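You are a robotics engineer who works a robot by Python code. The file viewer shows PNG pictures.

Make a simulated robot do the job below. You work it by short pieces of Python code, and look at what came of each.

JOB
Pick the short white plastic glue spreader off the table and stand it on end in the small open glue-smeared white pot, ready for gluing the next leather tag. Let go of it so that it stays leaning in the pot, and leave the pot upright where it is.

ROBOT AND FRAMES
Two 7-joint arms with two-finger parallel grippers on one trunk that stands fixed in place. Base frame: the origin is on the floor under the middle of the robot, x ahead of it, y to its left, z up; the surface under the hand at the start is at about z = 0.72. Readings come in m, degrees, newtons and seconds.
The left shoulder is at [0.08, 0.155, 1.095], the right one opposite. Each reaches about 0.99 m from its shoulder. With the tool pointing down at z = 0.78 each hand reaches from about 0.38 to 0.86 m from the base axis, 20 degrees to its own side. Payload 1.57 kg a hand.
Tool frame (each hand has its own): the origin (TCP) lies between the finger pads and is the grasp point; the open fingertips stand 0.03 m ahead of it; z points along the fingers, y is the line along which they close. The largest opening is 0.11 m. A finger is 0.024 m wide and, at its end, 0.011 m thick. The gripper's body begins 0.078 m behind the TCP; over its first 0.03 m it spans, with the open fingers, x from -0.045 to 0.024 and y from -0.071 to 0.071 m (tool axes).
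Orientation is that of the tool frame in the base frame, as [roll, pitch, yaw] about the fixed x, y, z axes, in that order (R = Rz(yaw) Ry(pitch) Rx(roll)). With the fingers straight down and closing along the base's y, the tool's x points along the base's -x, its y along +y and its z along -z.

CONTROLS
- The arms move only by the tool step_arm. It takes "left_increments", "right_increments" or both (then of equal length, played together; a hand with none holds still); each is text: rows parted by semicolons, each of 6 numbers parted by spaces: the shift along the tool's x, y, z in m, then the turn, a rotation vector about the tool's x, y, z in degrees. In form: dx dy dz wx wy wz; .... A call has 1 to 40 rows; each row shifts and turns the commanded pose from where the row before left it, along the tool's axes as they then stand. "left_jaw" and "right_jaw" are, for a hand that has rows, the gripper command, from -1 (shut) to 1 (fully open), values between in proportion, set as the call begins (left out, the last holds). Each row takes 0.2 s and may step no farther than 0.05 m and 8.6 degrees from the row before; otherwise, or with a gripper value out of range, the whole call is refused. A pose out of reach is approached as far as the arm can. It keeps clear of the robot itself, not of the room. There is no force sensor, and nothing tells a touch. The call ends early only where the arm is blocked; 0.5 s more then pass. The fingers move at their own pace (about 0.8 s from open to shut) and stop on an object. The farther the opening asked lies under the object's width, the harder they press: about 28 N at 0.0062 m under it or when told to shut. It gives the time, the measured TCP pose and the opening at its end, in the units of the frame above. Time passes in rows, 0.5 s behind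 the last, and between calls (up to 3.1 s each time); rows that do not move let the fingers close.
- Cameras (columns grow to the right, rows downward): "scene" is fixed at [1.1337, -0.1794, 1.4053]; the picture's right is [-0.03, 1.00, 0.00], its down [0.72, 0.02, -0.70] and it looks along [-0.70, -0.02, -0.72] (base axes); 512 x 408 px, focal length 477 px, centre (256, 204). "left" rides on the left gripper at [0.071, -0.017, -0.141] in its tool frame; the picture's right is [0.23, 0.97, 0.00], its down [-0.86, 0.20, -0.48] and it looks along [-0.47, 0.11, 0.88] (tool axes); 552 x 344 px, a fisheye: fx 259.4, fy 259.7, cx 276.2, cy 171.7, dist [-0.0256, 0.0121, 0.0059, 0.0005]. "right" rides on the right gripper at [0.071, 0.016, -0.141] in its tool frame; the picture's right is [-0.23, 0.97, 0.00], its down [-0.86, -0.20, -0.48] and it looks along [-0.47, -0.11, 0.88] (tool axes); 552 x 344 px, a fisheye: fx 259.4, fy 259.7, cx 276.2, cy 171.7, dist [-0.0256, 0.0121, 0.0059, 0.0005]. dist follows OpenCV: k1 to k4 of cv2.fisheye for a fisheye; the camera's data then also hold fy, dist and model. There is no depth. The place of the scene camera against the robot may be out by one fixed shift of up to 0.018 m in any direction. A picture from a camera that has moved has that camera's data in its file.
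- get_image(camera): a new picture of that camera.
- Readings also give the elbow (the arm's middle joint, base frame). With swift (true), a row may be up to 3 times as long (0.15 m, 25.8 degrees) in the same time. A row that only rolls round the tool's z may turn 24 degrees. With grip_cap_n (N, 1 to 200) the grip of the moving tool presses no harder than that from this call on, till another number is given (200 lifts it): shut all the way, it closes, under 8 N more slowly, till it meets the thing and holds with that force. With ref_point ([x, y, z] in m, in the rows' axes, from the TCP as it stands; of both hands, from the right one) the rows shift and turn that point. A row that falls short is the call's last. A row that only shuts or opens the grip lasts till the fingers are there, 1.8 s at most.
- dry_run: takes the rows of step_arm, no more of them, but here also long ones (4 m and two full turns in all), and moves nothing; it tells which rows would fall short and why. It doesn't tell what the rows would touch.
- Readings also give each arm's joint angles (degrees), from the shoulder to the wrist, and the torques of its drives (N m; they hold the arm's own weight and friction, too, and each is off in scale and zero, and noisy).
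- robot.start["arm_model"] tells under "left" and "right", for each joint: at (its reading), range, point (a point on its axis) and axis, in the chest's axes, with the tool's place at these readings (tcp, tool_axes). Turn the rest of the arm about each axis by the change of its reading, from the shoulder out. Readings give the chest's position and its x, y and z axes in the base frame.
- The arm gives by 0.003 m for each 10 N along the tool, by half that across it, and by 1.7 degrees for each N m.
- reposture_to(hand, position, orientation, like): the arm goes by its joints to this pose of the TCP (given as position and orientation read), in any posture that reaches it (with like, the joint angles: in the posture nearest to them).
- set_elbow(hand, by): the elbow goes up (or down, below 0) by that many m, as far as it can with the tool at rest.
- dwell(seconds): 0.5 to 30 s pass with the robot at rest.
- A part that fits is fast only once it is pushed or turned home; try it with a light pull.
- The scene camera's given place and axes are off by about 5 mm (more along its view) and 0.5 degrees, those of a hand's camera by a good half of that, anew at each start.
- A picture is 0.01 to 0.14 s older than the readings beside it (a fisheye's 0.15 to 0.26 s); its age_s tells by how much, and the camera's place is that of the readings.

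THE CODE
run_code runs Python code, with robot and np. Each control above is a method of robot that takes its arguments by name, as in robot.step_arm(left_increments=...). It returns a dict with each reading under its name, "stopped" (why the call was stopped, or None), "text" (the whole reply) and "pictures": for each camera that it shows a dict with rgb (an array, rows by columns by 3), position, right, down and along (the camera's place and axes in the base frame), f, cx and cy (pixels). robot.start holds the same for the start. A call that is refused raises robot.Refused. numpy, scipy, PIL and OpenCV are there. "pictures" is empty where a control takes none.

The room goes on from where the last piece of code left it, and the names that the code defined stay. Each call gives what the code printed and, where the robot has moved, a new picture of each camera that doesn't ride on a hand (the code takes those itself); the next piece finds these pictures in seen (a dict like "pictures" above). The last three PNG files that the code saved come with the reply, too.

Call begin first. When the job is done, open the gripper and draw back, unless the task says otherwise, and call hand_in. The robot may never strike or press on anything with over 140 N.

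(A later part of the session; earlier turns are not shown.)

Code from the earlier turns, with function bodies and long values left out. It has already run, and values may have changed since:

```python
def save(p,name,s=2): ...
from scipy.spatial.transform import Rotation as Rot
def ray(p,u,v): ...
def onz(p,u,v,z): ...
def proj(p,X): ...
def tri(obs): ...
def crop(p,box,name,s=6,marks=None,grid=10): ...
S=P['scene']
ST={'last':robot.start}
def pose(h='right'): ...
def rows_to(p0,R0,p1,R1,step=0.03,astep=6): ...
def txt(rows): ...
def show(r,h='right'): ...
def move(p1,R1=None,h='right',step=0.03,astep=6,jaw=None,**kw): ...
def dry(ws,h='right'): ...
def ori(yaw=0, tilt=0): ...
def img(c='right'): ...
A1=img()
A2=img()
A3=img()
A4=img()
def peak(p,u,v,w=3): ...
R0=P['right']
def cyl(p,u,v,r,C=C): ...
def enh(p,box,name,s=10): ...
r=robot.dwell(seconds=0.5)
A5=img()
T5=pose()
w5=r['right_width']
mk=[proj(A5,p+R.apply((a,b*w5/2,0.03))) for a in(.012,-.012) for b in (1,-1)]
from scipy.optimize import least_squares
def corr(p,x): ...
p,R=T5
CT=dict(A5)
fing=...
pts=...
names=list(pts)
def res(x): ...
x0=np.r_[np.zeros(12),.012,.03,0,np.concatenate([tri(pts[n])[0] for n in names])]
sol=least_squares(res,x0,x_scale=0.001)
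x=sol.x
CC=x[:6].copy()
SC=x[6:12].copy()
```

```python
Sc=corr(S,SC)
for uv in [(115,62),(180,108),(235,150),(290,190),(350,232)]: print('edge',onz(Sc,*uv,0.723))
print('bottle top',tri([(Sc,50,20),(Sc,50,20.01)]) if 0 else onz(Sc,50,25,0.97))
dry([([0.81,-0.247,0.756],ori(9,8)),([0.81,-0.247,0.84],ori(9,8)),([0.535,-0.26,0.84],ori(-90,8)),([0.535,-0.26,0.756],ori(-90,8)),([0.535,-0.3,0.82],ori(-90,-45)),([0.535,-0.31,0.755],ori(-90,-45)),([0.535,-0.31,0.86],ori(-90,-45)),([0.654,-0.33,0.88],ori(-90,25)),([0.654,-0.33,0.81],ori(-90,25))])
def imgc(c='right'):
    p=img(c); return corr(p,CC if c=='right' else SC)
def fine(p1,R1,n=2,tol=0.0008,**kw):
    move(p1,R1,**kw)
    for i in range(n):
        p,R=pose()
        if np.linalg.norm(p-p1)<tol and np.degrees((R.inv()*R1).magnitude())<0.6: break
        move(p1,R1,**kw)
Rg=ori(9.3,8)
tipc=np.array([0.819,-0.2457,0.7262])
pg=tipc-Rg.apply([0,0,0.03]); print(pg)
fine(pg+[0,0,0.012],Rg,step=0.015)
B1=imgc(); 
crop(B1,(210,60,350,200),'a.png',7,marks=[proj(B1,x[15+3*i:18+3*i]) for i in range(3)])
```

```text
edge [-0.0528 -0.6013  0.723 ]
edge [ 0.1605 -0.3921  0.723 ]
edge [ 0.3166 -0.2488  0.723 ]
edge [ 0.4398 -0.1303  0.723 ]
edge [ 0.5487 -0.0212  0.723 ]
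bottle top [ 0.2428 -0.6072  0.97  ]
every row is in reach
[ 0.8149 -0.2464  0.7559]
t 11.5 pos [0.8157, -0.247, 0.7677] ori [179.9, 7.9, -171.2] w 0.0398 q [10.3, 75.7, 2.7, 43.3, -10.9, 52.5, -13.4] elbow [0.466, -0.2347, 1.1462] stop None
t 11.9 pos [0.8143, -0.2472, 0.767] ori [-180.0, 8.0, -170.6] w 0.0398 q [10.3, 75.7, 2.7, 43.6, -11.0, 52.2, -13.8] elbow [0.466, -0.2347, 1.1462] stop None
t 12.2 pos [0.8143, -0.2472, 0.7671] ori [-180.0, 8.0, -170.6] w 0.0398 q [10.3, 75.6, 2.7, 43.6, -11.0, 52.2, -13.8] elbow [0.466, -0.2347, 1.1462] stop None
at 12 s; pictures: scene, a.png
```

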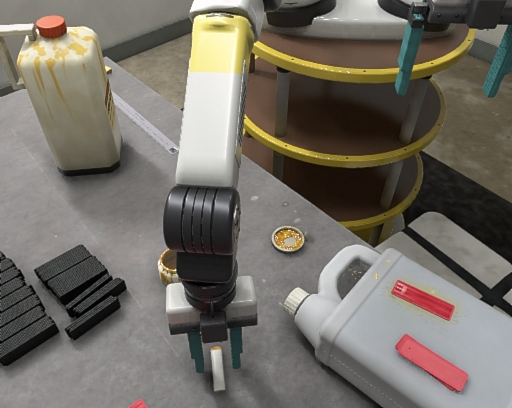

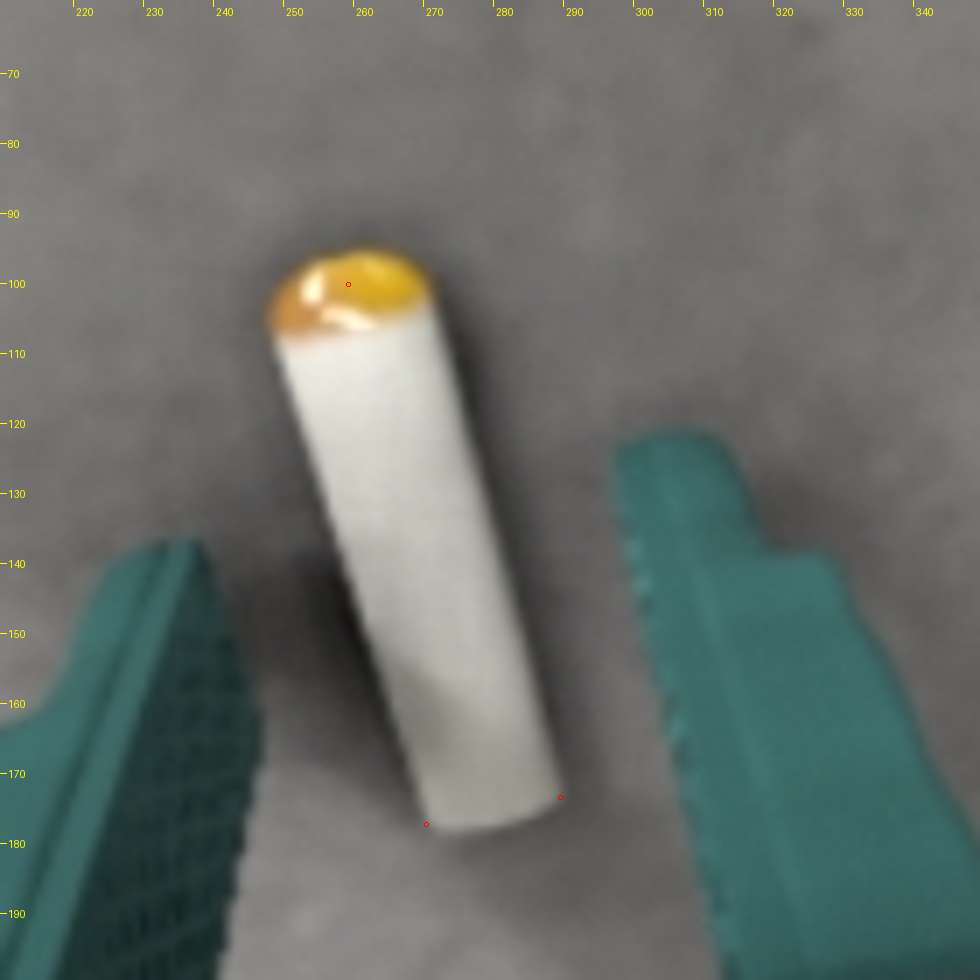

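```python
def jaw(v,h='right',**kw):
    r=robot.step_arm(**{h+'_increments':'0 0 0 0 0 0',h+'_jaw':v},**kw); ST['last']=r; show(r,h); return r
print(ST['last']['right_joint torques'])
p,R=pose()
move(p+[0,0.0005,-0.0115],R,step=0.006)
print(ST['last']['right_joint torques'])
jaw(-1,grip_cap_n=15)
r=robot.dwell(seconds=0.6); ST['last']=r; show(r); print(r['right_joint torques'])
B2=imgc(); TB2=pose()
crop(B2,(210,60,350,200),'a.png',7,marks=[proj(B2,x[15+3*i:18+3*i]) for i in range(3)])
```

```text
[-3.5, -40.14, 1.89, -6.03, -0.24, -0.12, 0.01]
t 13.1 pos [0.8144, -0.2456, 0.7557] ori [-180.0, 8.0, -170.6] w 0.0398 q [10.3, 76.9, 2.7, 42.8, -11.0, 51.8, -13.8] elbow [0.4625, -0.2309, 1.1325] stop None
[-3.3, -39.34, 1.76, -5.85, -0.22, -0.14, 0.0]
t 14.9 pos [0.8142, -0.2472, 0.7554] ori [-180.0, 8.1, -170.6] w 0.0153 q [10.4, 76.8, 2.7, 43.0, -11.0, 51.5, -13.8] elbow [0.4625, -0.2309, 1.1325] stop None
t 15.5 pos [0.8143, -0.2472, 0.7554] ori [-180.0, 8.1, -170.6] w 0.0153 q [10.4, 76.8, 2.7, 43.0, -11.0, 51.6, -13.8] elbow [0.4625, -0.2309, 1.1325] stop None
[-3.67, -40.13, 1.67, -6.21, -0.22, -0.09, -0.03]
at 16 s; pictures: scene, a.png
```

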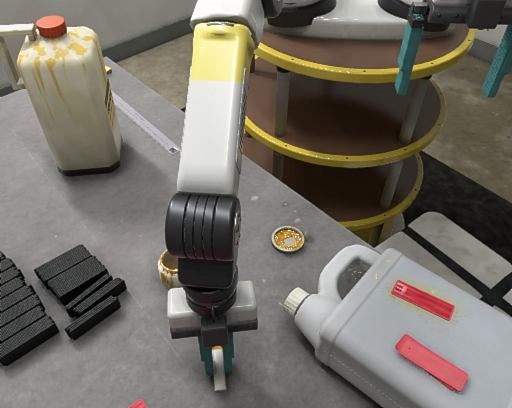

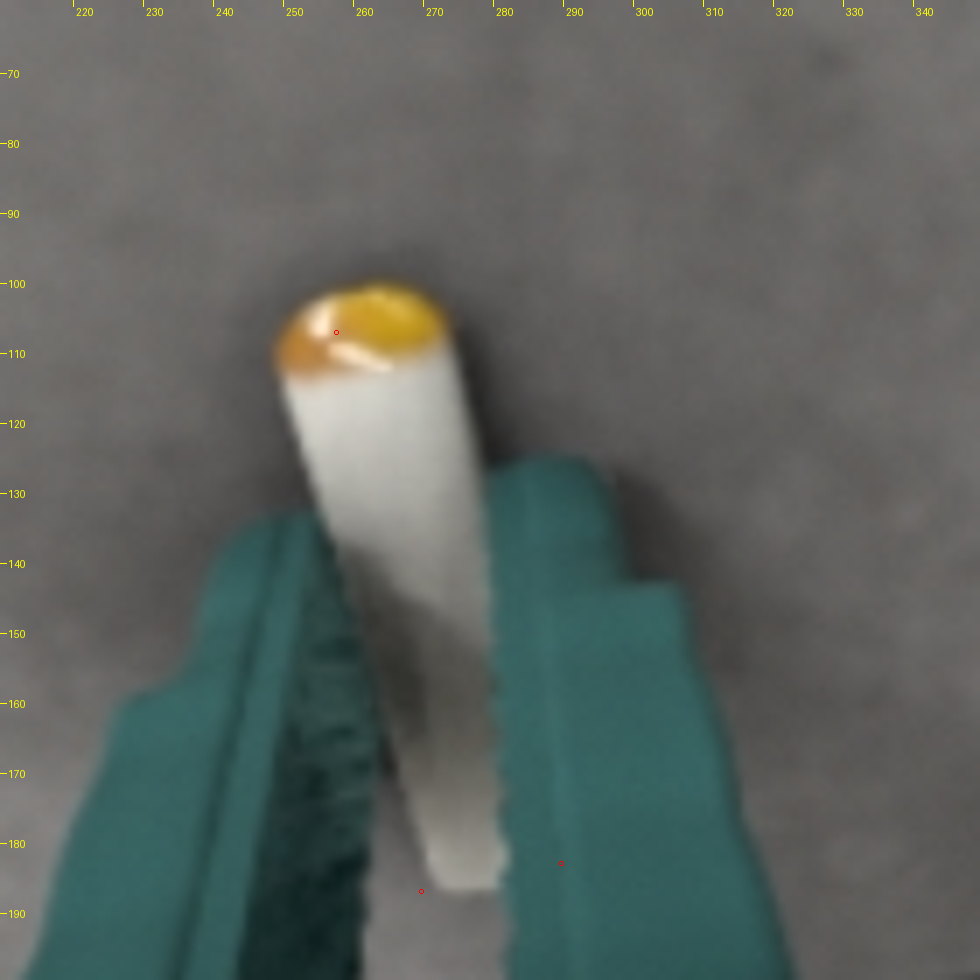

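```python
p,R=pose()
move(p+[-0.003,0,0.02],R,step=0.007)
move(p+[-0.03,0,0.09],R,step=0.02)
B3=imgc()
crop(B3,(210,60,350,200),'a.png',7)
```

```text
t 16.5 pos [0.8096, -0.2462, 0.7754] ori [-180.0, 8.1, -170.6] w 0.0153 q [10.3, 73.6, 2.6, 46.6, -11.0, 51.2, -13.6] elbow [0.4609, -0.2331, 1.1572] stop None
t 17.7 pos [0.7864, -0.2485, 0.8447] ori [-180.0, 8.1, -170.6] w 0.0153 q [10.0, 62.1, 2.4, 59.1, -10.8, 50.2, -12.8] elbow [0.438, -0.2428, 1.2336] stop None
at 18 s; pictures: scene, a.png
```

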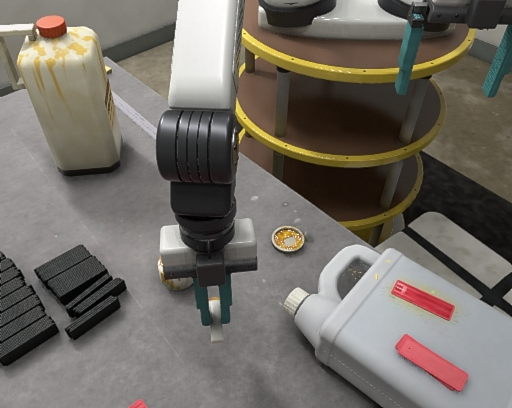

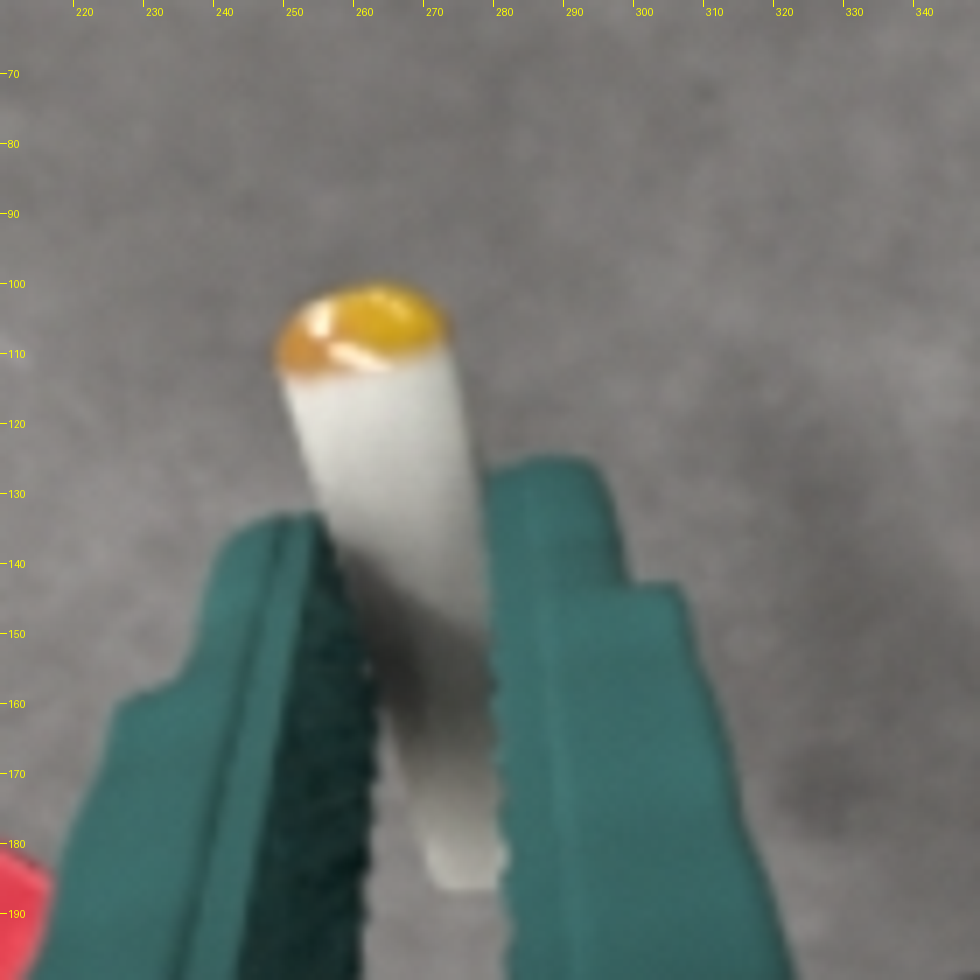

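```python
move([0.66,-0.25,0.86],ori(-40,8),step=0.02,astep=6)
move([0.535,-0.265,0.83],ori(-90,8),step=0.02,astep=6)
fine(np.array([0.535,-0.265,0.775]),ori(-90,8.1),step=0.015)
B4=imgc(); save(B4,'a.png',2)
```

```text
t 19.9 pos [0.6605, -0.2492, 0.8614] ori [-180.0, 8.1, 140.1] w 0.0153 q [-3.7, 46.0, -16.7, 94.2, -2.4, 33.1, 34.1] elbow [0.3898, -0.1831, 1.3377] stop None
t 22.2 pos [0.5339, -0.2644, 0.8285] ori [-179.6, 8.3, 89.9] w 0.0153 q [-14.8, 44.5, -32.4, 114.6, 12.6, 24.0, 69.7] elbow [0.3694, -0.1395, 1.3589] stop None
t 24.2 pos [0.5328, -0.263, 0.7761] ori [180.0, 7.7, 89.7] w 0.0153 q [-10.4, 50.1, -27.7, 114.0, 14.9, 17.6, 68.2] elbow [0.402, -0.1501, 1.3215] stop None
t 24.8 pos [0.5362, -0.266, 0.7747] ori [179.8, 8.4, 90.3] w 0.0153 q [-10.7, 50.6, -28.1, 113.6, 14.6, 17.4, 68.2] elbow [0.4026, -0.1474, 1.321] stop None
t 25.4 pos [0.5346, -0.2656, 0.776] ori [179.6, 7.9, 89.8] w 0.0153 q [-10.3, 50.2, -27.8, 113.8, 14.9, 17.5, 68.1] elbow [0.4009, -0.149, 1.3232] stop None
at 25 s; pictures: scene, a.png
```

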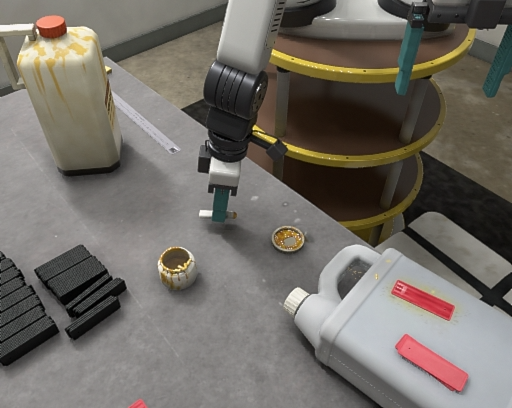

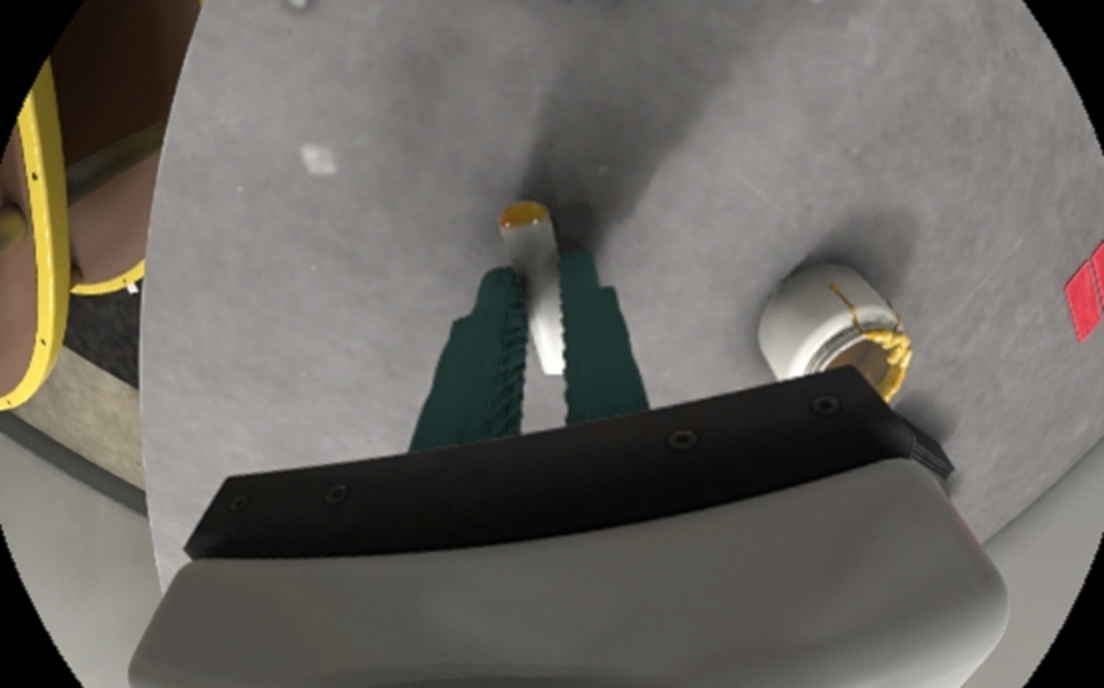

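```python
def rel(d,R1=None,**kw):
    p,R=pose(); r=move(p+np.array(d),R if R1 is None else R1,**kw); print('   tq',r['right_joint torques']); return r
rel([0,0,-0.012],step=0.006)
rel([0,0,-0.004])
rel([0,0,-0.003])
B5=imgc(); crop(B5,(210,60,350,200),'a.png',7)
```

```text
t 26.4 pos [0.5341, -0.2662, 0.7625] ori [179.7, 7.9, 89.8] w 0.0153 q [-9.2, 51.8, -26.9, 113.3, 15.3, 16.2, 67.8] elbow [0.4108, -0.1549, 1.3112] stop None
   tq [-2.35, -27.99, -0.51, -2.75, -0.27, -0.09, -0.04]
t 26.9 pos [0.5358, -0.2659, 0.7603] ori [179.7, 7.9, 89.8] w 0.0153 q [-9.1, 52.2, -26.7, 113.1, 15.4, 15.9, 67.9] elbow [0.4099, -0.1509, 1.3106] stop None
   tq [-2.8, -28.0, -1.08, -2.49, -0.3, -0.05, 0.07]
t 27.4 pos [0.5364, -0.2682, 0.7573] ori [179.7, 7.9, 89.8] w 0.0153 q [-8.7, 52.6, -26.4, 112.9, 15.4, 15.7, 67.7] elbow [0.4102, -0.156, 1.3058] stop None
   tq [-2.46, -29.11, -0.76, -2.68, -0.29, -0.07, -0.04]
at 27 s; pictures: scene, a.png
```

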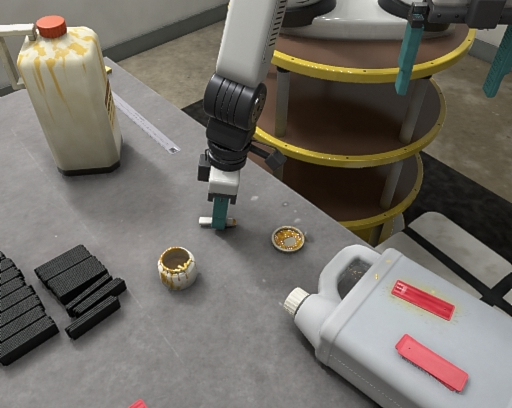

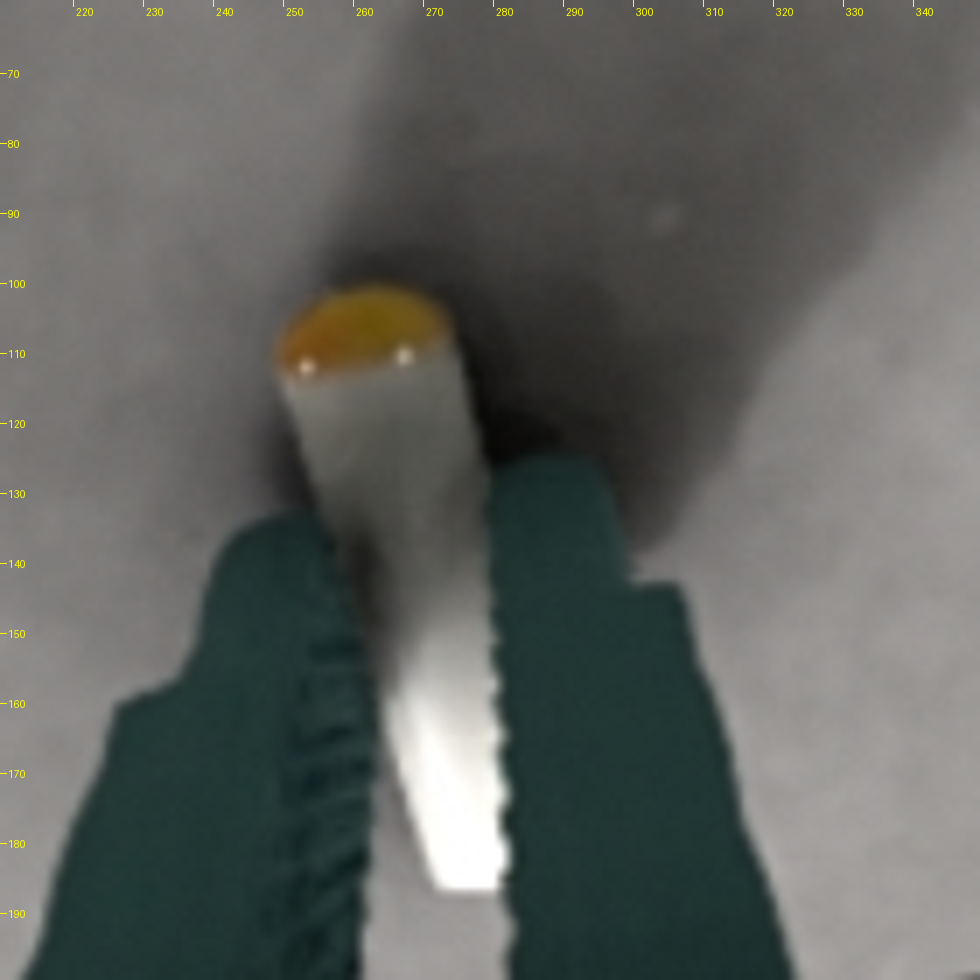

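```python
rel([0,0,-0.002])
rel([0,0,-0.0012])
B6=imgc(); crop(B6,(210,60,350,200),'a.png',7)
```

```text
t 27.9 pos [0.5358, -0.2675, 0.7556] ori [179.7, 7.9, 89.7] w 0.0153 q [-8.7, 52.9, -26.4, 112.8, 15.5, 15.5, 67.8] elbow [0.4128, -0.1529, 1.306] stop None
   tq [-3.05, -25.99, -0.6, -2.1, -0.18, -0.07, 0.06]
t 28.2 pos [0.5358, -0.2674, 0.7556] ori [179.6, 7.9, 89.8] w 0.0153 q [-8.7, 52.9, -26.4, 112.8, 15.5, 15.5, 67.8] elbow [0.4128, -0.1529, 1.306] stop None
   tq [-2.77, -26.44, -0.32, -2.38, -0.24, 0.02, 0.05]
at 28 s; pictures: scene, a.png
```

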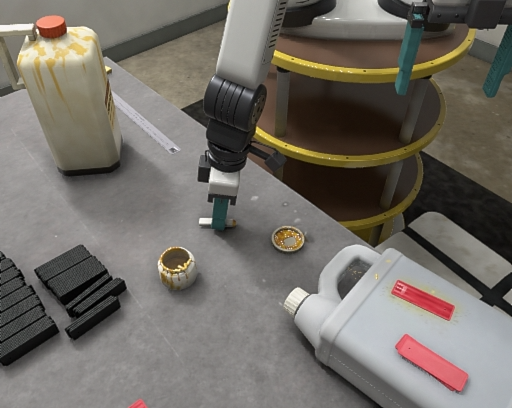

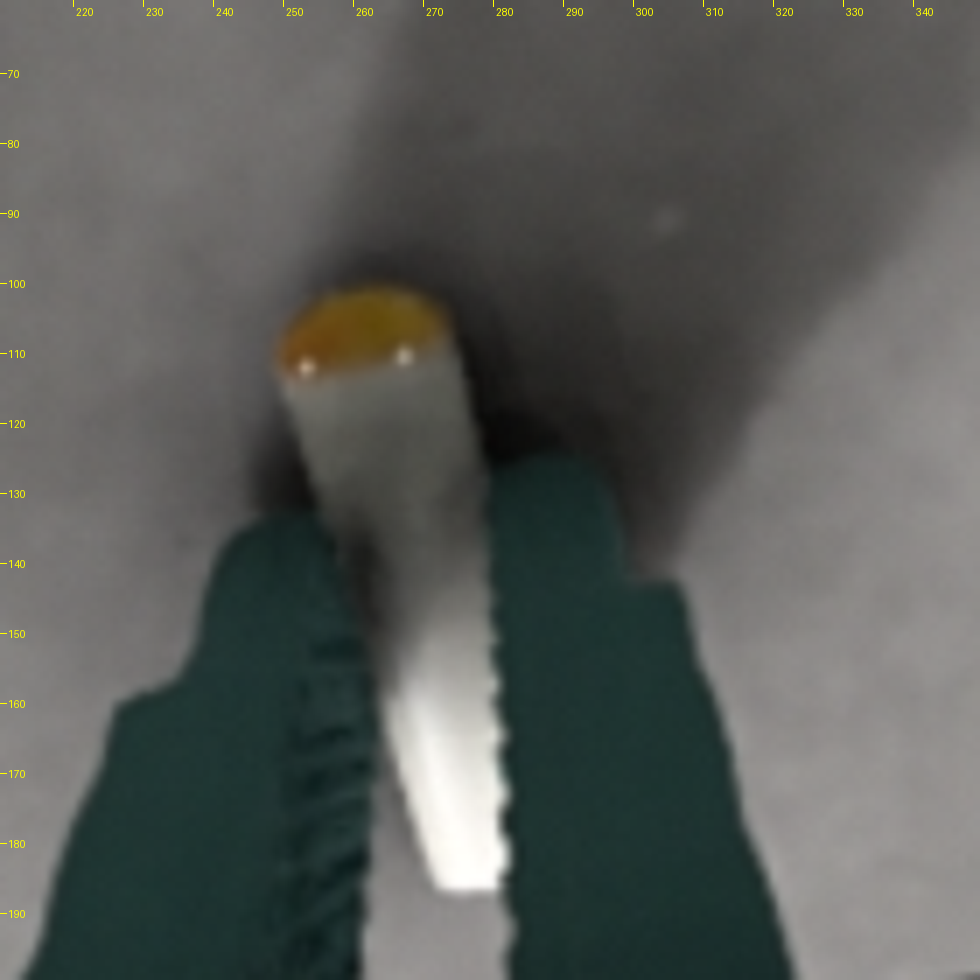

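```python
TP=pose()
jaw(-0.3)
r=robot.dwell(seconds=0.5); ST['last']=r; show(r)
B7=imgc()
rel([0,0,0.04],step=0.015)
B8=imgc()
crop(B7,(210,60,350,200),'a.png',7)
move([0.535,-0.31,0.81],ori(-90,-15),step=0.02,astep=5)
move([0.535,-0.325,0.785],ori(-90,-45),step=0.02,astep=5)
r=robot.dwell(seconds=0.5); ST['last']=r; show(r)
B9=imgc(); save(B9,'b.png',2)
```

```text
t 29.0 pos [0.536, -0.2658, 0.7531] ori [179.6, 8.0, 89.8] w 0.0378 q [-8.7, 53.2, -26.3, 112.8, 15.6, 15.2, 67.9] elbow [0.4136, -0.1549, 1.3031] stop None
t 29.5 pos [0.536, -0.2658, 0.7533] ori [179.6, 8.0, 89.8] w 0.0378 q [-8.7, 53.1, -26.3, 112.8, 15.6, 15.2, 67.9] elbow [0.4136, -0.1549, 1.3031] stop None
t 30.5 pos [0.5348, -0.2654, 0.7937] ori [179.6, 8.0, 89.6] w 0.0378 q [-10.9, 47.7, -28.3, 114.4, 12.0, 19.0, 70.5] elbow [0.3921, -0.1501, 1.3363] stop None
   tq [-2.91, -26.23, -0.97, -3.06, -0.3, 0.03, 0.04]
t 32.0 pos [0.5363, -0.3098, 0.8082] ori [-179.9, -14.9, 90.4] w 0.0378 q [20.5, 44.1, -8.0, 104.8, 18.6, 35.9, 47.6] elbow [0.3575, -0.3031, 1.3271] stop None
t 33.8 pos [0.5354, -0.3259, 0.7855] ori [-179.9, -45.2, 90.0] w 0.0378 q [41.2, 58.2, 3.8, 86.6, 27.6, 62.6, 32.6] elbow [0.3469, -0.4111, 1.2286] stop None
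t 34.3 pos [0.5352, -0.3257, 0.7855] ori [-179.9, -45.2, 90.0] w 0.0378 q [41.2, 58.1, 3.8, 86.7, 27.6, 62.5, 32.6] elbow [0.3478, -0.4116, 1.2307] stop None
at 34 s; pictures: scene, a.png, b.png
```

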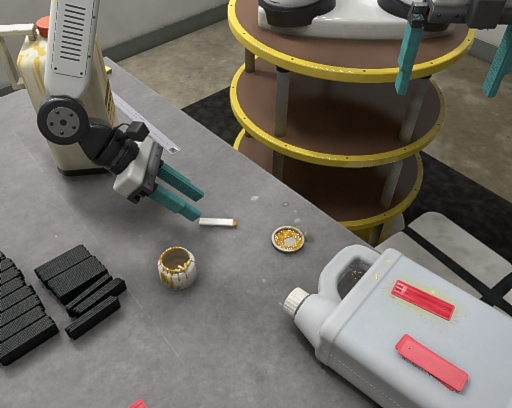

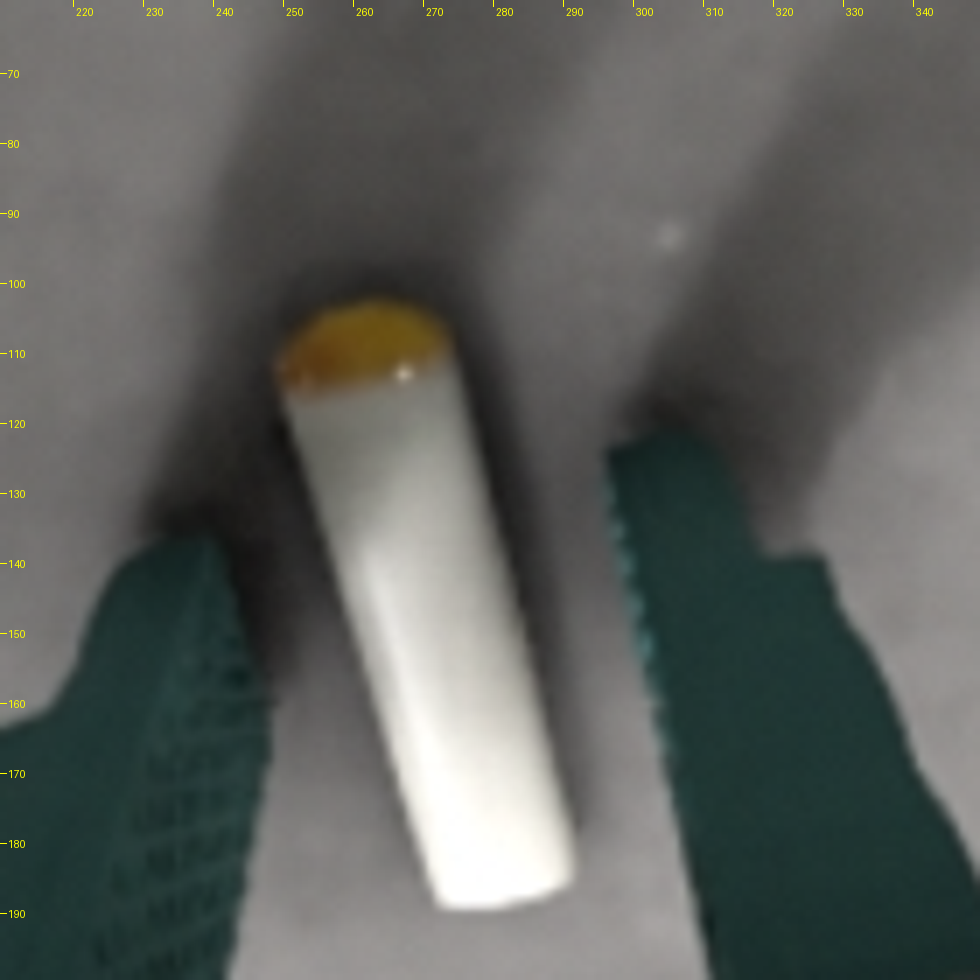

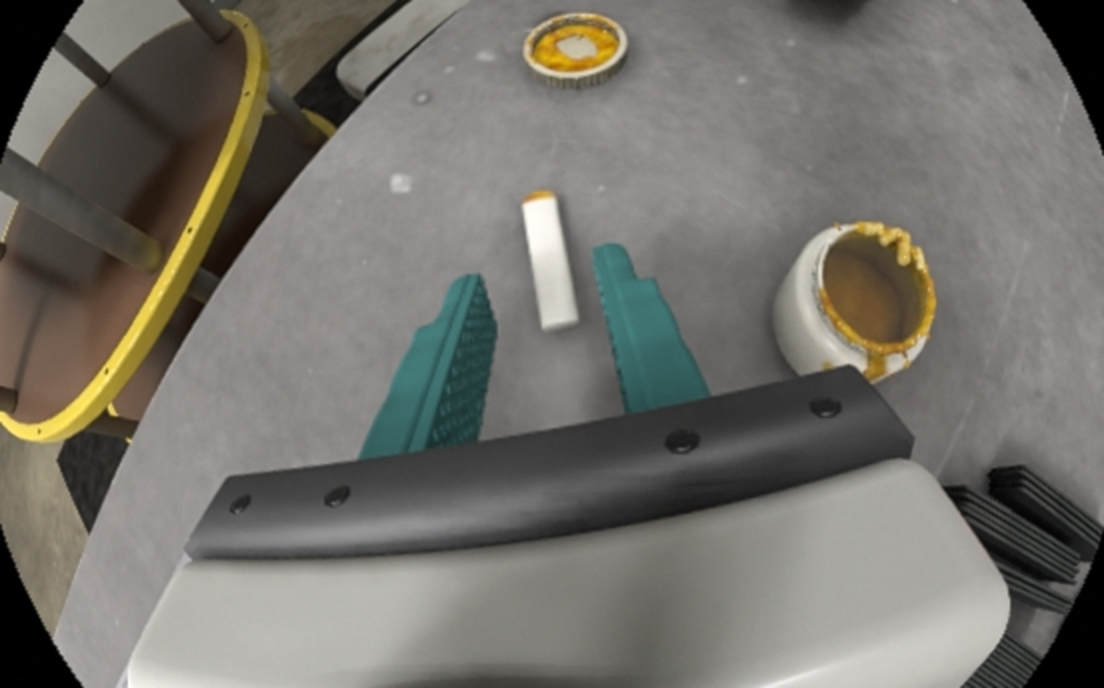

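```python
crop(B9,(240,85,310,175),'a.png',10)
crop(B8,(235,70,315,165),'b.png',10)
crop(B9,(380,100,480,200),'c.png',9)
```

```text
at 34 s; pictures: a.png, b.png, c.png
```

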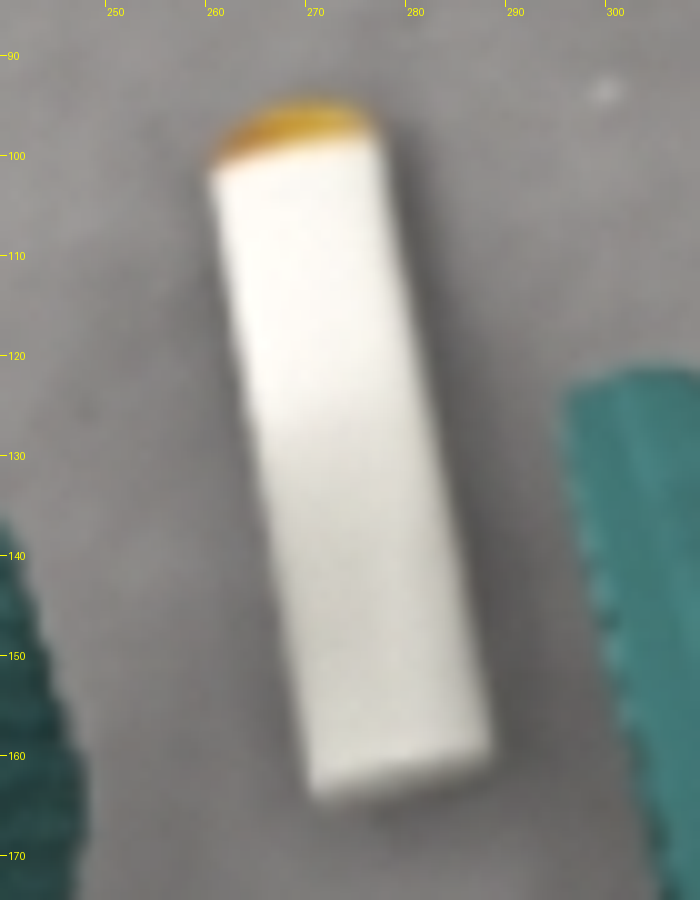

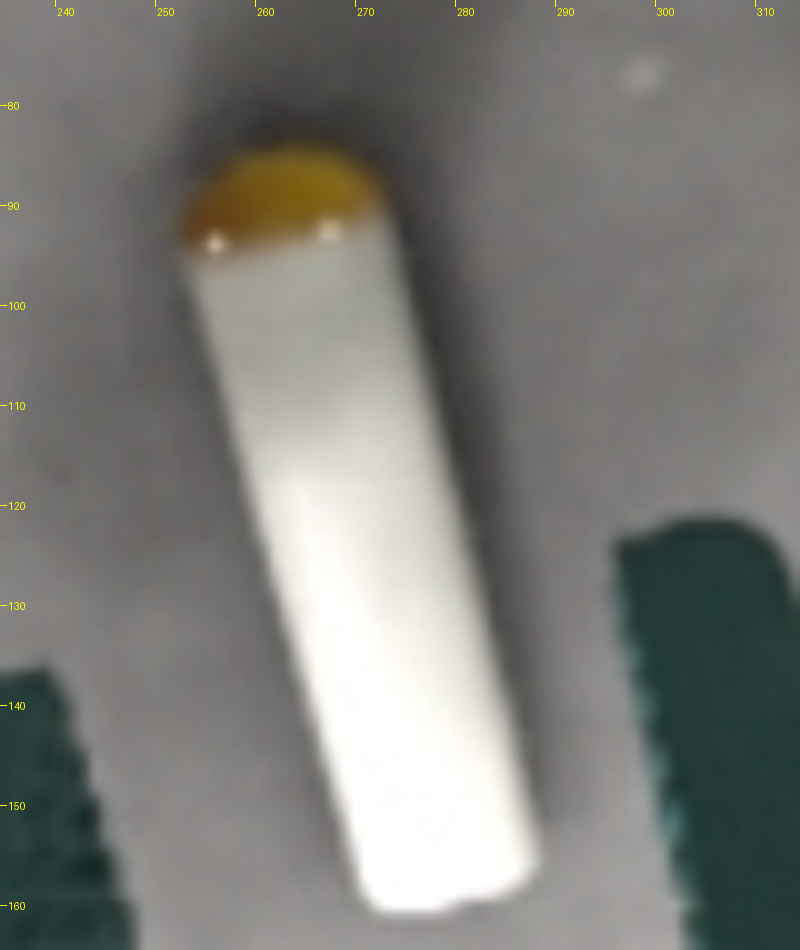

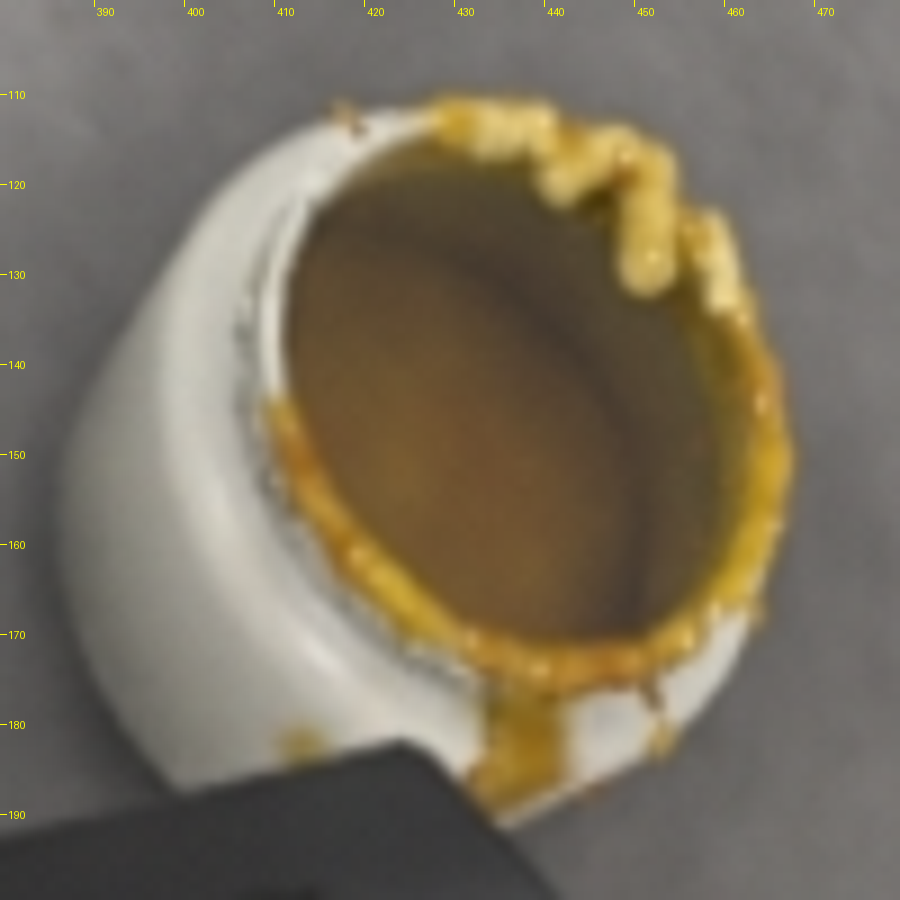

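```python
print('speck',tri([(B7,305,93.3),(B8,298.8,77),(B9,300,93.5)]))
eL=tri([(B7,272,188.5),(B8,271.3,160),(B9,270.7,164)]);eR=tri([(B7,291.5,184.5),(B8,288.3,156),(B9,288.7,160)])
tL=tri([(B7,249.3,113),(B8,252.5,94),(B9,260.7,101)]);tR=tri([(B7,274,108),(B8,273,89.5),(B9,277.3,97.3)])
print(eL,eR,tL,tR,sep='\n')
A1c=corr(A1,CC);A2c=corr(A2,CC)
print('blob',tri([(A1c,272,161),(A2c,246,103.5),(B9,451.3,129)]))
# rim centre-line points
rim={0:(A1c,[(238.8,148),(243,137),(252,130),(262,128),(272,130.5),(280,137.5),(284,148),(268,168),(256,168.5),(246,163)]),
1:(A2c,[(206.5,88),(211,74),(220,65.5),(233,62),(246,65.5),(254.5,73),(259.5,86),(240,114.5),(225,114),(214,107)]),
2:(B9,[(409.5,135),(413.5,121),(423,113.5),(412.5,150),(419,161.5),(429,169.5),(444,174),(456,170.5),(463.5,160),(465,148),(461.5,134)])}
def f(v):
    o=[]
    for p_,L in rim.values():
        for u,w in L: o.append(np.linalg.norm(onz(p_,u,w,v[2])[:2]-v[:2])-v[3])
    return np.array(o)*1000
s=least_squares(f,[.654,-.327,.77,.023],x_scale=.001);print('rim',s.x,np.round(s.fun,1)); RIM=s.x
gl=[(A1c,[(244,147),(250,152),(256,155.5),(264,157.5)]),(A2c,[(214,82),(216,90),(221,98),(228,103),(236,106)]),(B9,[(418,126),(430,130),(440,138),(448,150),(449,162)])]
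def f(v):
    o=[]
    for p_,L in gl:
        for u,w in L: o.append(np.linalg.norm(onz(p_,u,w,v[0])[:2]-RIM[:2])-v[1])
    return np.array(o)*1000
s=least_squares(f,[.74,.025],x_scale=.001);print('glue',s.x,np.round(s.fun,1))
```

```text
speck (array([ 0.5687, -0.2402,  0.7217]), [array([0.8, 0.8]), array([-0.3, -0.8]), array([-0.3,  0.1])])
(array([ 0.5301, -0.307 ,  0.7289]), [array([0.5, 1.2]), array([ 0.1, -1.2]), array([-0.5,  0.3])])
(array([ 0.5456, -0.3068,  0.729 ]), [array([0.7, 1. ]), array([-0.1, -1. ]), array([-0.5,  0.2])])
(array([ 0.5305, -0.2429,  0.728 ]), [array([0.4, 1.6]), array([ 0.2, -1.5]), array([-0.4,  0.2])])
(array([ 0.5468, -0.2433,  0.7283]), [array([0.5, 1.5]), array([-0.1, -1.3]), array([-0.3,  0.2])])
blob (array([ 0.6723, -0.3204,  0.769 ]), [array([-0.6,  0.5]), array([-0.9,  2.2]), array([-3.2, -1.5])])
rim [ 0.6565 -0.3281  0.7694  0.024 ] [-0.3 -0.1  0.4  0.9  1.   0.7  0.5 -1.5 -1.3 -1.6 -1.2 -0.   1.1  1.8
  1.7  1.3  0.3 -1.7 -2.2 -2.2 -2.7 -2.4 -1.7 -2.1 -0.8 -0.   1.7  2.9
  3.1  2.6  1.9]
glue [0.7489 0.0194] [ 1.5 -1.7 -2.2 -0.9  1.7 -0.5 -1.8 -2.1 -0.7  1.5 -0.5 -0.4  2.4  3.8]
at 34 s; pictures: none, as the robot has not moved
```

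```python
def uncorr(q,x):
    p=dict(q); M2=np.array([q['right'],q['down'],q['along']]).T
    M=M2@Rot.from_rotvec(x[3:6]).inv().as_matrix(); p['position']=q['position']-M@x[:3]; p['right'],p['down'],p['along']=M.T; return p
V=dict(R0=R0,A1=A1,A2=A2,A3=A3,A4=A4,A5=A5,B7=uncorr(B7,CC),B8=uncorr(B8,CC),B9=uncorr(B9,CC),S=S)
PT={'tip':[('A3',273,105.5),('A4',334.2,111),('A2',333,178.5),('A5',266.3,97.8),('S',215.7,347.5)],
'endL':[('A3',290,160.5),('A4',327.3,165),('A5',275,161.8),('S',213.5,390.5)],
'endR':[('A3',303.5,155.5),('A4',341.5,163.8),('A5',291,158.3),('S',225,389.5)],
'blob':[('A1',272,161),('A2',246,103.5),('S',178.5,265.5),('B9',451.3,129)],
'blob2':[('A1',279,155),('A2',254.5,96),('B9',442,119.5)],
'lid':[('R0',457,69.5),('A1',403.5,44),('S',288,239),('B9',287.5,23)],
'sp2':[('A1',*peak(A1,378,115)),('A2',*peak(A2,375.5,59)),('R0',*peak(R0,437.5,116)),('B9',*peak(B9,370.5,39.5))],
'sp3':[('A1',*peak(A1,181,86)),('A2',*peak(A2,148,31))],
'sp4':[('B7',305,93.3),('B8',298.8,77),('B9',300,93.5),('A1',*peak(A1,323,47))],
'eL':[('B7',272,188.5),('B8',271.3,160),('B9',270.7,164)],'eR':[('B7',291.5,184.5),('B8',288.3,156),('B9',288.7,160)],
'tL':[('B7',249.3,113),('B8',252.5,94),('B9',260.7,101)],'tR':[('B7',274,108),('B8',273,89.5),('B9',277.3,97.3)]}
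RM={'A1':rim[0][1],'A2':rim[1][1],'B9':rim[2][1]}
GL={'A1':gl[0][1],'A2':gl[1][1],'B9':gl[2][1]}
def bundle(V,PT,RM,GL):
    vn=[k for k in V if k!='S']; pn=list(PT); nv=len(vn)
    def cams(x):
        c={k:corr(corr(V[k],x[:6]),x[21+6*i:27+6*i]) for i,k in enumerate(vn)}; c['S']=corr(S,x[6:12]); return c
    o0=21+6*nv
    def res(x):
        c=cams(x); hw,tz,g=x[12:15]; out=[]; q=corr(CT,x[:6])
        for (a,b,w),uv in fing: out+=list((proj(q,[a*hw,b*(w/2+g),tz])-uv)/0.7)
        for i,n in enumerate(pn):
            for k,u,v in PT[n]: out+=list((proj(c[k],x[o0+3*i:o0+3*i+3])-[u,v])/0.7)
        for k,L in RM.items():
            for u,w in L: out.append((np.linalg.norm(onz(c[k],u,w,x[17])[:2]-x[15:17])-x[18])/0.0008)
        for k,L in GL.items():
            for u,w in L: out.append((np.linalg.norm(onz(c[k],u,w,x[19])[:2]-x[15:17])-x[20])/0.002)
        out+=list(x[:3]/0.003)+list(x[3:6]/0.006)+list(x[6:9]/0.01)+list(x[9:12]/0.009)+[(hw-.012)/.001,(tz-.03)/.001,g/.001]
        for i in range(nv): out+=list(x[21+6*i:24+6*i]/0.0008)+list(x[24+6*i:27+6*i]/0.003)
        return np.array(out)
    x0=np.r_[CC,SC,.012,.03,0,.654,-.327,.77,.023,.74,.025,np.zeros(6*nv),np.concatenate([tri([(corr(V[k],SC if k=='S' else CC),u,v) for k,u,v in PT[n]])[0] for n in pn])]
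    s=least_squares(res,x0,x_scale=0.001,loss='soft_l1'); x=s.x
    print('cam',x[:3],np.degrees(x[3:6]),'scene',x[6:9],np.degrees(x[9:12]),'fing',x[12:15],'rms',np.sqrt(np.mean(s.fun**2)),'max',np.abs(s.fun).max())
    print('rim',x[15:19],'glue',x[19:21])
    for i,k in enumerate(vn): print(k,x[21+6*i:24+6*i]*1000,np.degrees(x[24+6*i:27+6*i]))
    W={n:x[o0+3*i:o0+3*i+3] for i,n in enumerate(pn)}
    for n in pn: print(n,W[n])
    return x,W
xb,W=bundle(V,PT,RM,GL)
```

```text
cam [0.0049 0.0006 0.0044] [-0.1299  0.146  -0.0722] scene [0.0001 0.0044 0.0049] [-0.2576 -0.1053 -0.0369] fing [0.011  0.0301 0.0005] rms 0.3866488034659372 max 1.620637582243074
rim [ 0.6561 -0.3282  0.7689  0.0236] glue [0.7433 0.0219]
R0 [ 0.0992  0.2205 -0.0073] [-0.0767  0.0348  0.0626]
A1 [-0.1761  0.1082  0.1182] [-0.0322 -0.0314 -0.1032]
A2 [-0.4146  0.4273 -0.0994] [-0.0503 -0.0762 -0.0372]
A3 [0.2659 0.042  0.01  ] [-0.0065  0.0571  0.0067]
A4 [-0.1883  0.2935  0.0802] [-0.0619 -0.0575  0.0182]
A5 [-0.1277 -0.1606 -0.0587] [ 0.0309 -0.0157 -0.0104]
B7 [-0.1556  0.6893 -0.0636] [-0.0755 -0.0058 -0.0328]
B8 [-0.2212 -0.7828  0.0293] [ 0.1081 -0.0346 -0.0067]
B9 [-0.4124 -0.3202  0.6808] [ 0.0575 -0.0759  0.0418]
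tip [ 0.7909 -0.2515  0.724 ]
endL [ 0.8572 -0.2485  0.7253]
endR [ 0.8549 -0.2328  0.725 ]
blob [ 0.6718 -0.3205  0.7686]
blob2 [ 0.6669 -0.3117  0.7683]
lid [ 0.5749 -0.1386  0.7249]
sp2 [ 0.6601 -0.1834  0.7206]
sp3 [ 0.5713 -0.4107  0.7234]
sp4 [ 0.5675 -0.2402  0.7224]
eL [ 0.5298 -0.3061  0.7293]
eR [ 0.5451 -0.3059  0.7294]
tL [ 0.5301 -0.243   0.7284]
tR [ 0.5461 -0.2433  0.7288]
at 34 s; pictures: none, as the robot has not moved
```

```python
CC=xb[:6].copy(); SC=xb[6:12].copy()
Rg2=ori(-90.5,-45)
fine(np.array([0.5378,-0.311,0.762]),Rg2,step=0.012)
rel([0,0,-0.005]); 
C1=imgc(); crop(C1,(220,60,330,190),'a.png',7,marks=[proj(C1,W[k]) for k in ('eL','eR','tL','tR')])
```

```text
t 35.3 pos [0.5366, -0.3121, 0.7602] ori [-180.0, -45.3, 89.6] w 0.0378 q [40.7, 60.6, 4.3, 87.0, 28.5, 59.5, 32.0] elbow [0.3555, -0.4107, 1.2139] stop None
t 35.9 pos [0.5388, -0.3106, 0.7656] ori [179.9, -44.6, 89.1] w 0.0378 q [40.4, 59.8, 4.3, 87.9, 28.9, 58.6, 32.4] elbow [0.3524, -0.4064, 1.2207] stop None
t 36.4 pos [0.5383, -0.3106, 0.7615] ori [-179.4, -45.2, 89.0] w 0.0378 q [40.3, 60.6, 4.1, 86.9, 28.5, 59.5, 32.5] elbow [0.3562, -0.4083, 1.2154] stop None
t 36.9 pos [0.536, -0.3107, 0.7563] ori [-179.4, -45.1, 89.2] w 0.0378 q [40.4, 61.3, 4.1, 86.7, 28.5, 59.2, 32.2] elbow [0.3575, -0.41, 1.2123] stop None
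   tq [-2.2, -34.56, 2.82, -3.21, 0.37, 0.56, -0.03]
at 37 s; pictures: scene, a.png
```

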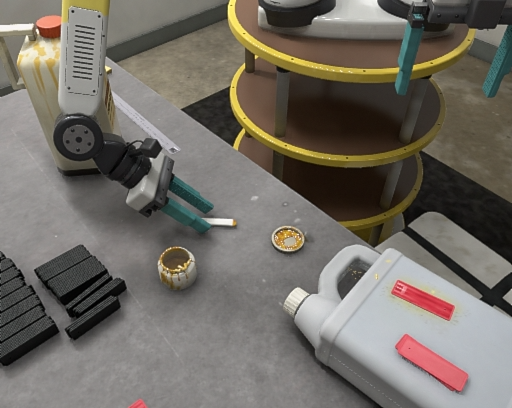

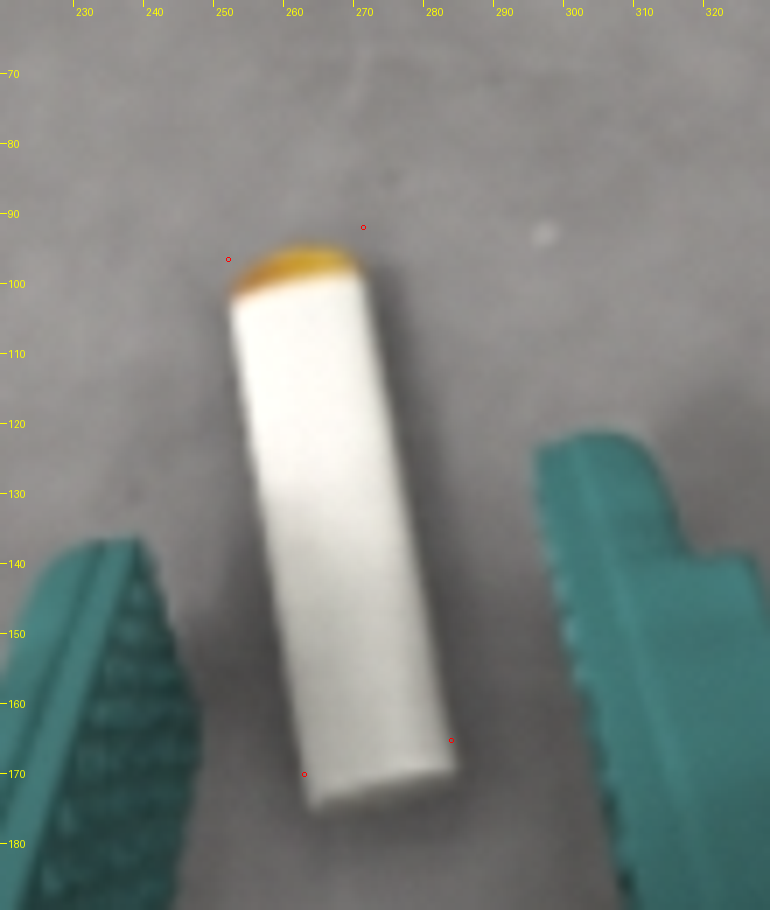

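```python
r=robot.dwell(seconds=0.6); ST['last']=r; show(r)
C1=imgc(); crop(C1,(220,60,330,190),'a.png',7,marks=[proj(C1,W[k]) for k in ('eL','eR','tL','tR','sp4')])
p,R=pose()
print(R.inv().apply(C1['position']-p), corr(CT,CC)['position'], R.inv().apply(C1['along']), corr(CT,CC)['along'])
for uv in [(263.5,175),(285,169.5),(252.3,102),(271.3,98)]: print(onz(C1,*uv,0.727))
print(onz(C1,297.3,93,0.7218))
```

```text
t 37.5 pos [0.536, -0.3107, 0.7567] ori [-179.4, -45.0, 89.1] w 0.0378 q [40.4, 61.2, 4.1, 86.7, 28.5, 59.2, 32.2] elbow [0.3591, -0.4072, 1.2119] stop None
[ 0.0668  0.0222 -0.1387] [ 0.0667  0.0193 -0.1368] [-0.469  -0.1059  0.8768] [-0.4664 -0.1095  0.8777]
[ 0.5292 -0.309   0.727 ]
[ 0.545  -0.3083  0.727 ]
[ 0.5294 -0.2471  0.727 ]
[ 0.545  -0.2477  0.727 ]
[ 0.5663 -0.2451  0.7218]
at 38 s; pictures: scene, a.png
```

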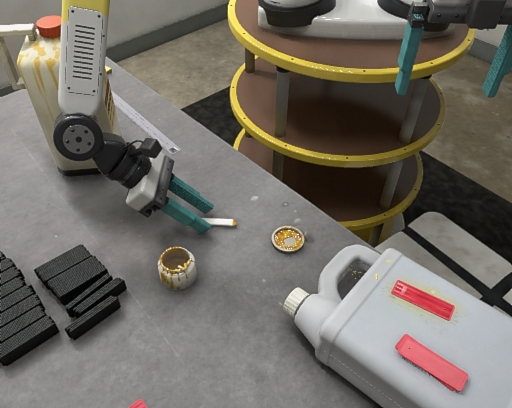

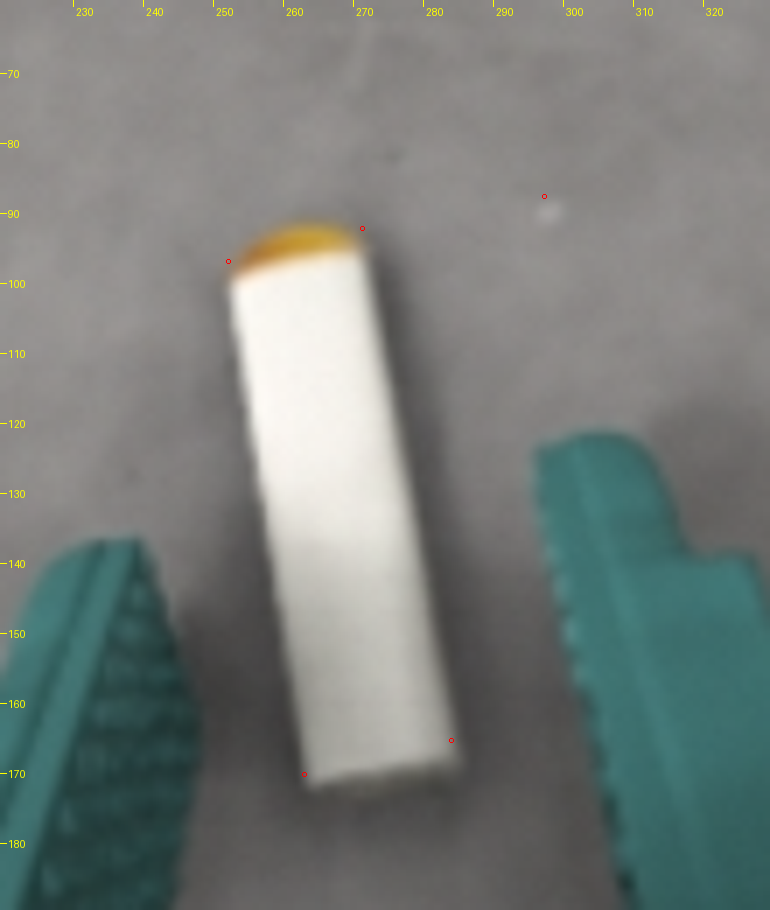

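```python
def settle(s=0.5):
    r=robot.dwell(seconds=s); ST['last']=r; show(r); print('   tq',r['right_joint torques']); return r
settle()
rel([0.001,-0.001,-0.005]); settle()
C2=imgc(); crop(C2,(220,60,330,190),'a.png',7,marks=[proj(C2,W[k]) for k in ('eL','eR','tL','tR','sp4')])
def tcp_from_cam(c):
    q=corr(CT,CC); Mt=np.array([q['right'],q['down'],q['along']]).T; Mw=np.array([c['right'],c['down'],c['along']]).T
    R=Rot.from_matrix(Mw@np.linalg.inv(Mt)); return c['position']-R.apply(q['position']),R
p,R=tcp_from_cam(C2); print(p,R.as_euler('xyz',degrees=True),'corner',p+R.apply([-.0115,0,.03]))
```

```text
t 38.0 pos [0.5361, -0.3108, 0.7567] ori [-179.4, -45.0, 89.1] w 0.0378 q [40.4, 61.2, 4.1, 86.7, 28.5, 59.2, 32.2] elbow [0.3591, -0.4072, 1.2119] stop None
   tq [-2.61, -33.66, 2.71, -3.11, 0.26, 0.56, -0.03]
t 38.7 pos [0.5382, -0.3111, 0.7521] ori [-179.4, -45.0, 89.1] w 0.0378 q [40.4, 61.8, 4.1, 86.3, 28.5, 59.1, 32.2] elbow [0.3576, -0.4111, 1.2086] stop None
   tq [-2.57, -33.46, 2.84, -3.01, 0.38, 0.53, -0.05]
t 39.2 pos [0.5383, -0.3109, 0.752] ori [-179.3, -44.9, 89.2] w 0.0378 q [40.4, 61.8, 4.1, 86.3, 28.6, 59.0, 32.2] elbow [0.3576, -0.4111, 1.2086] stop None
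   tq [-2.43, -33.76, 2.85, -2.95, 0.29, 0.61, 0.01]
[ 0.5401 -0.31    0.753 ] [-179.612   -44.9656   89.2619] corner [ 0.54   -0.2969  0.7237]
at 39 s; pictures: scene, a.png
```

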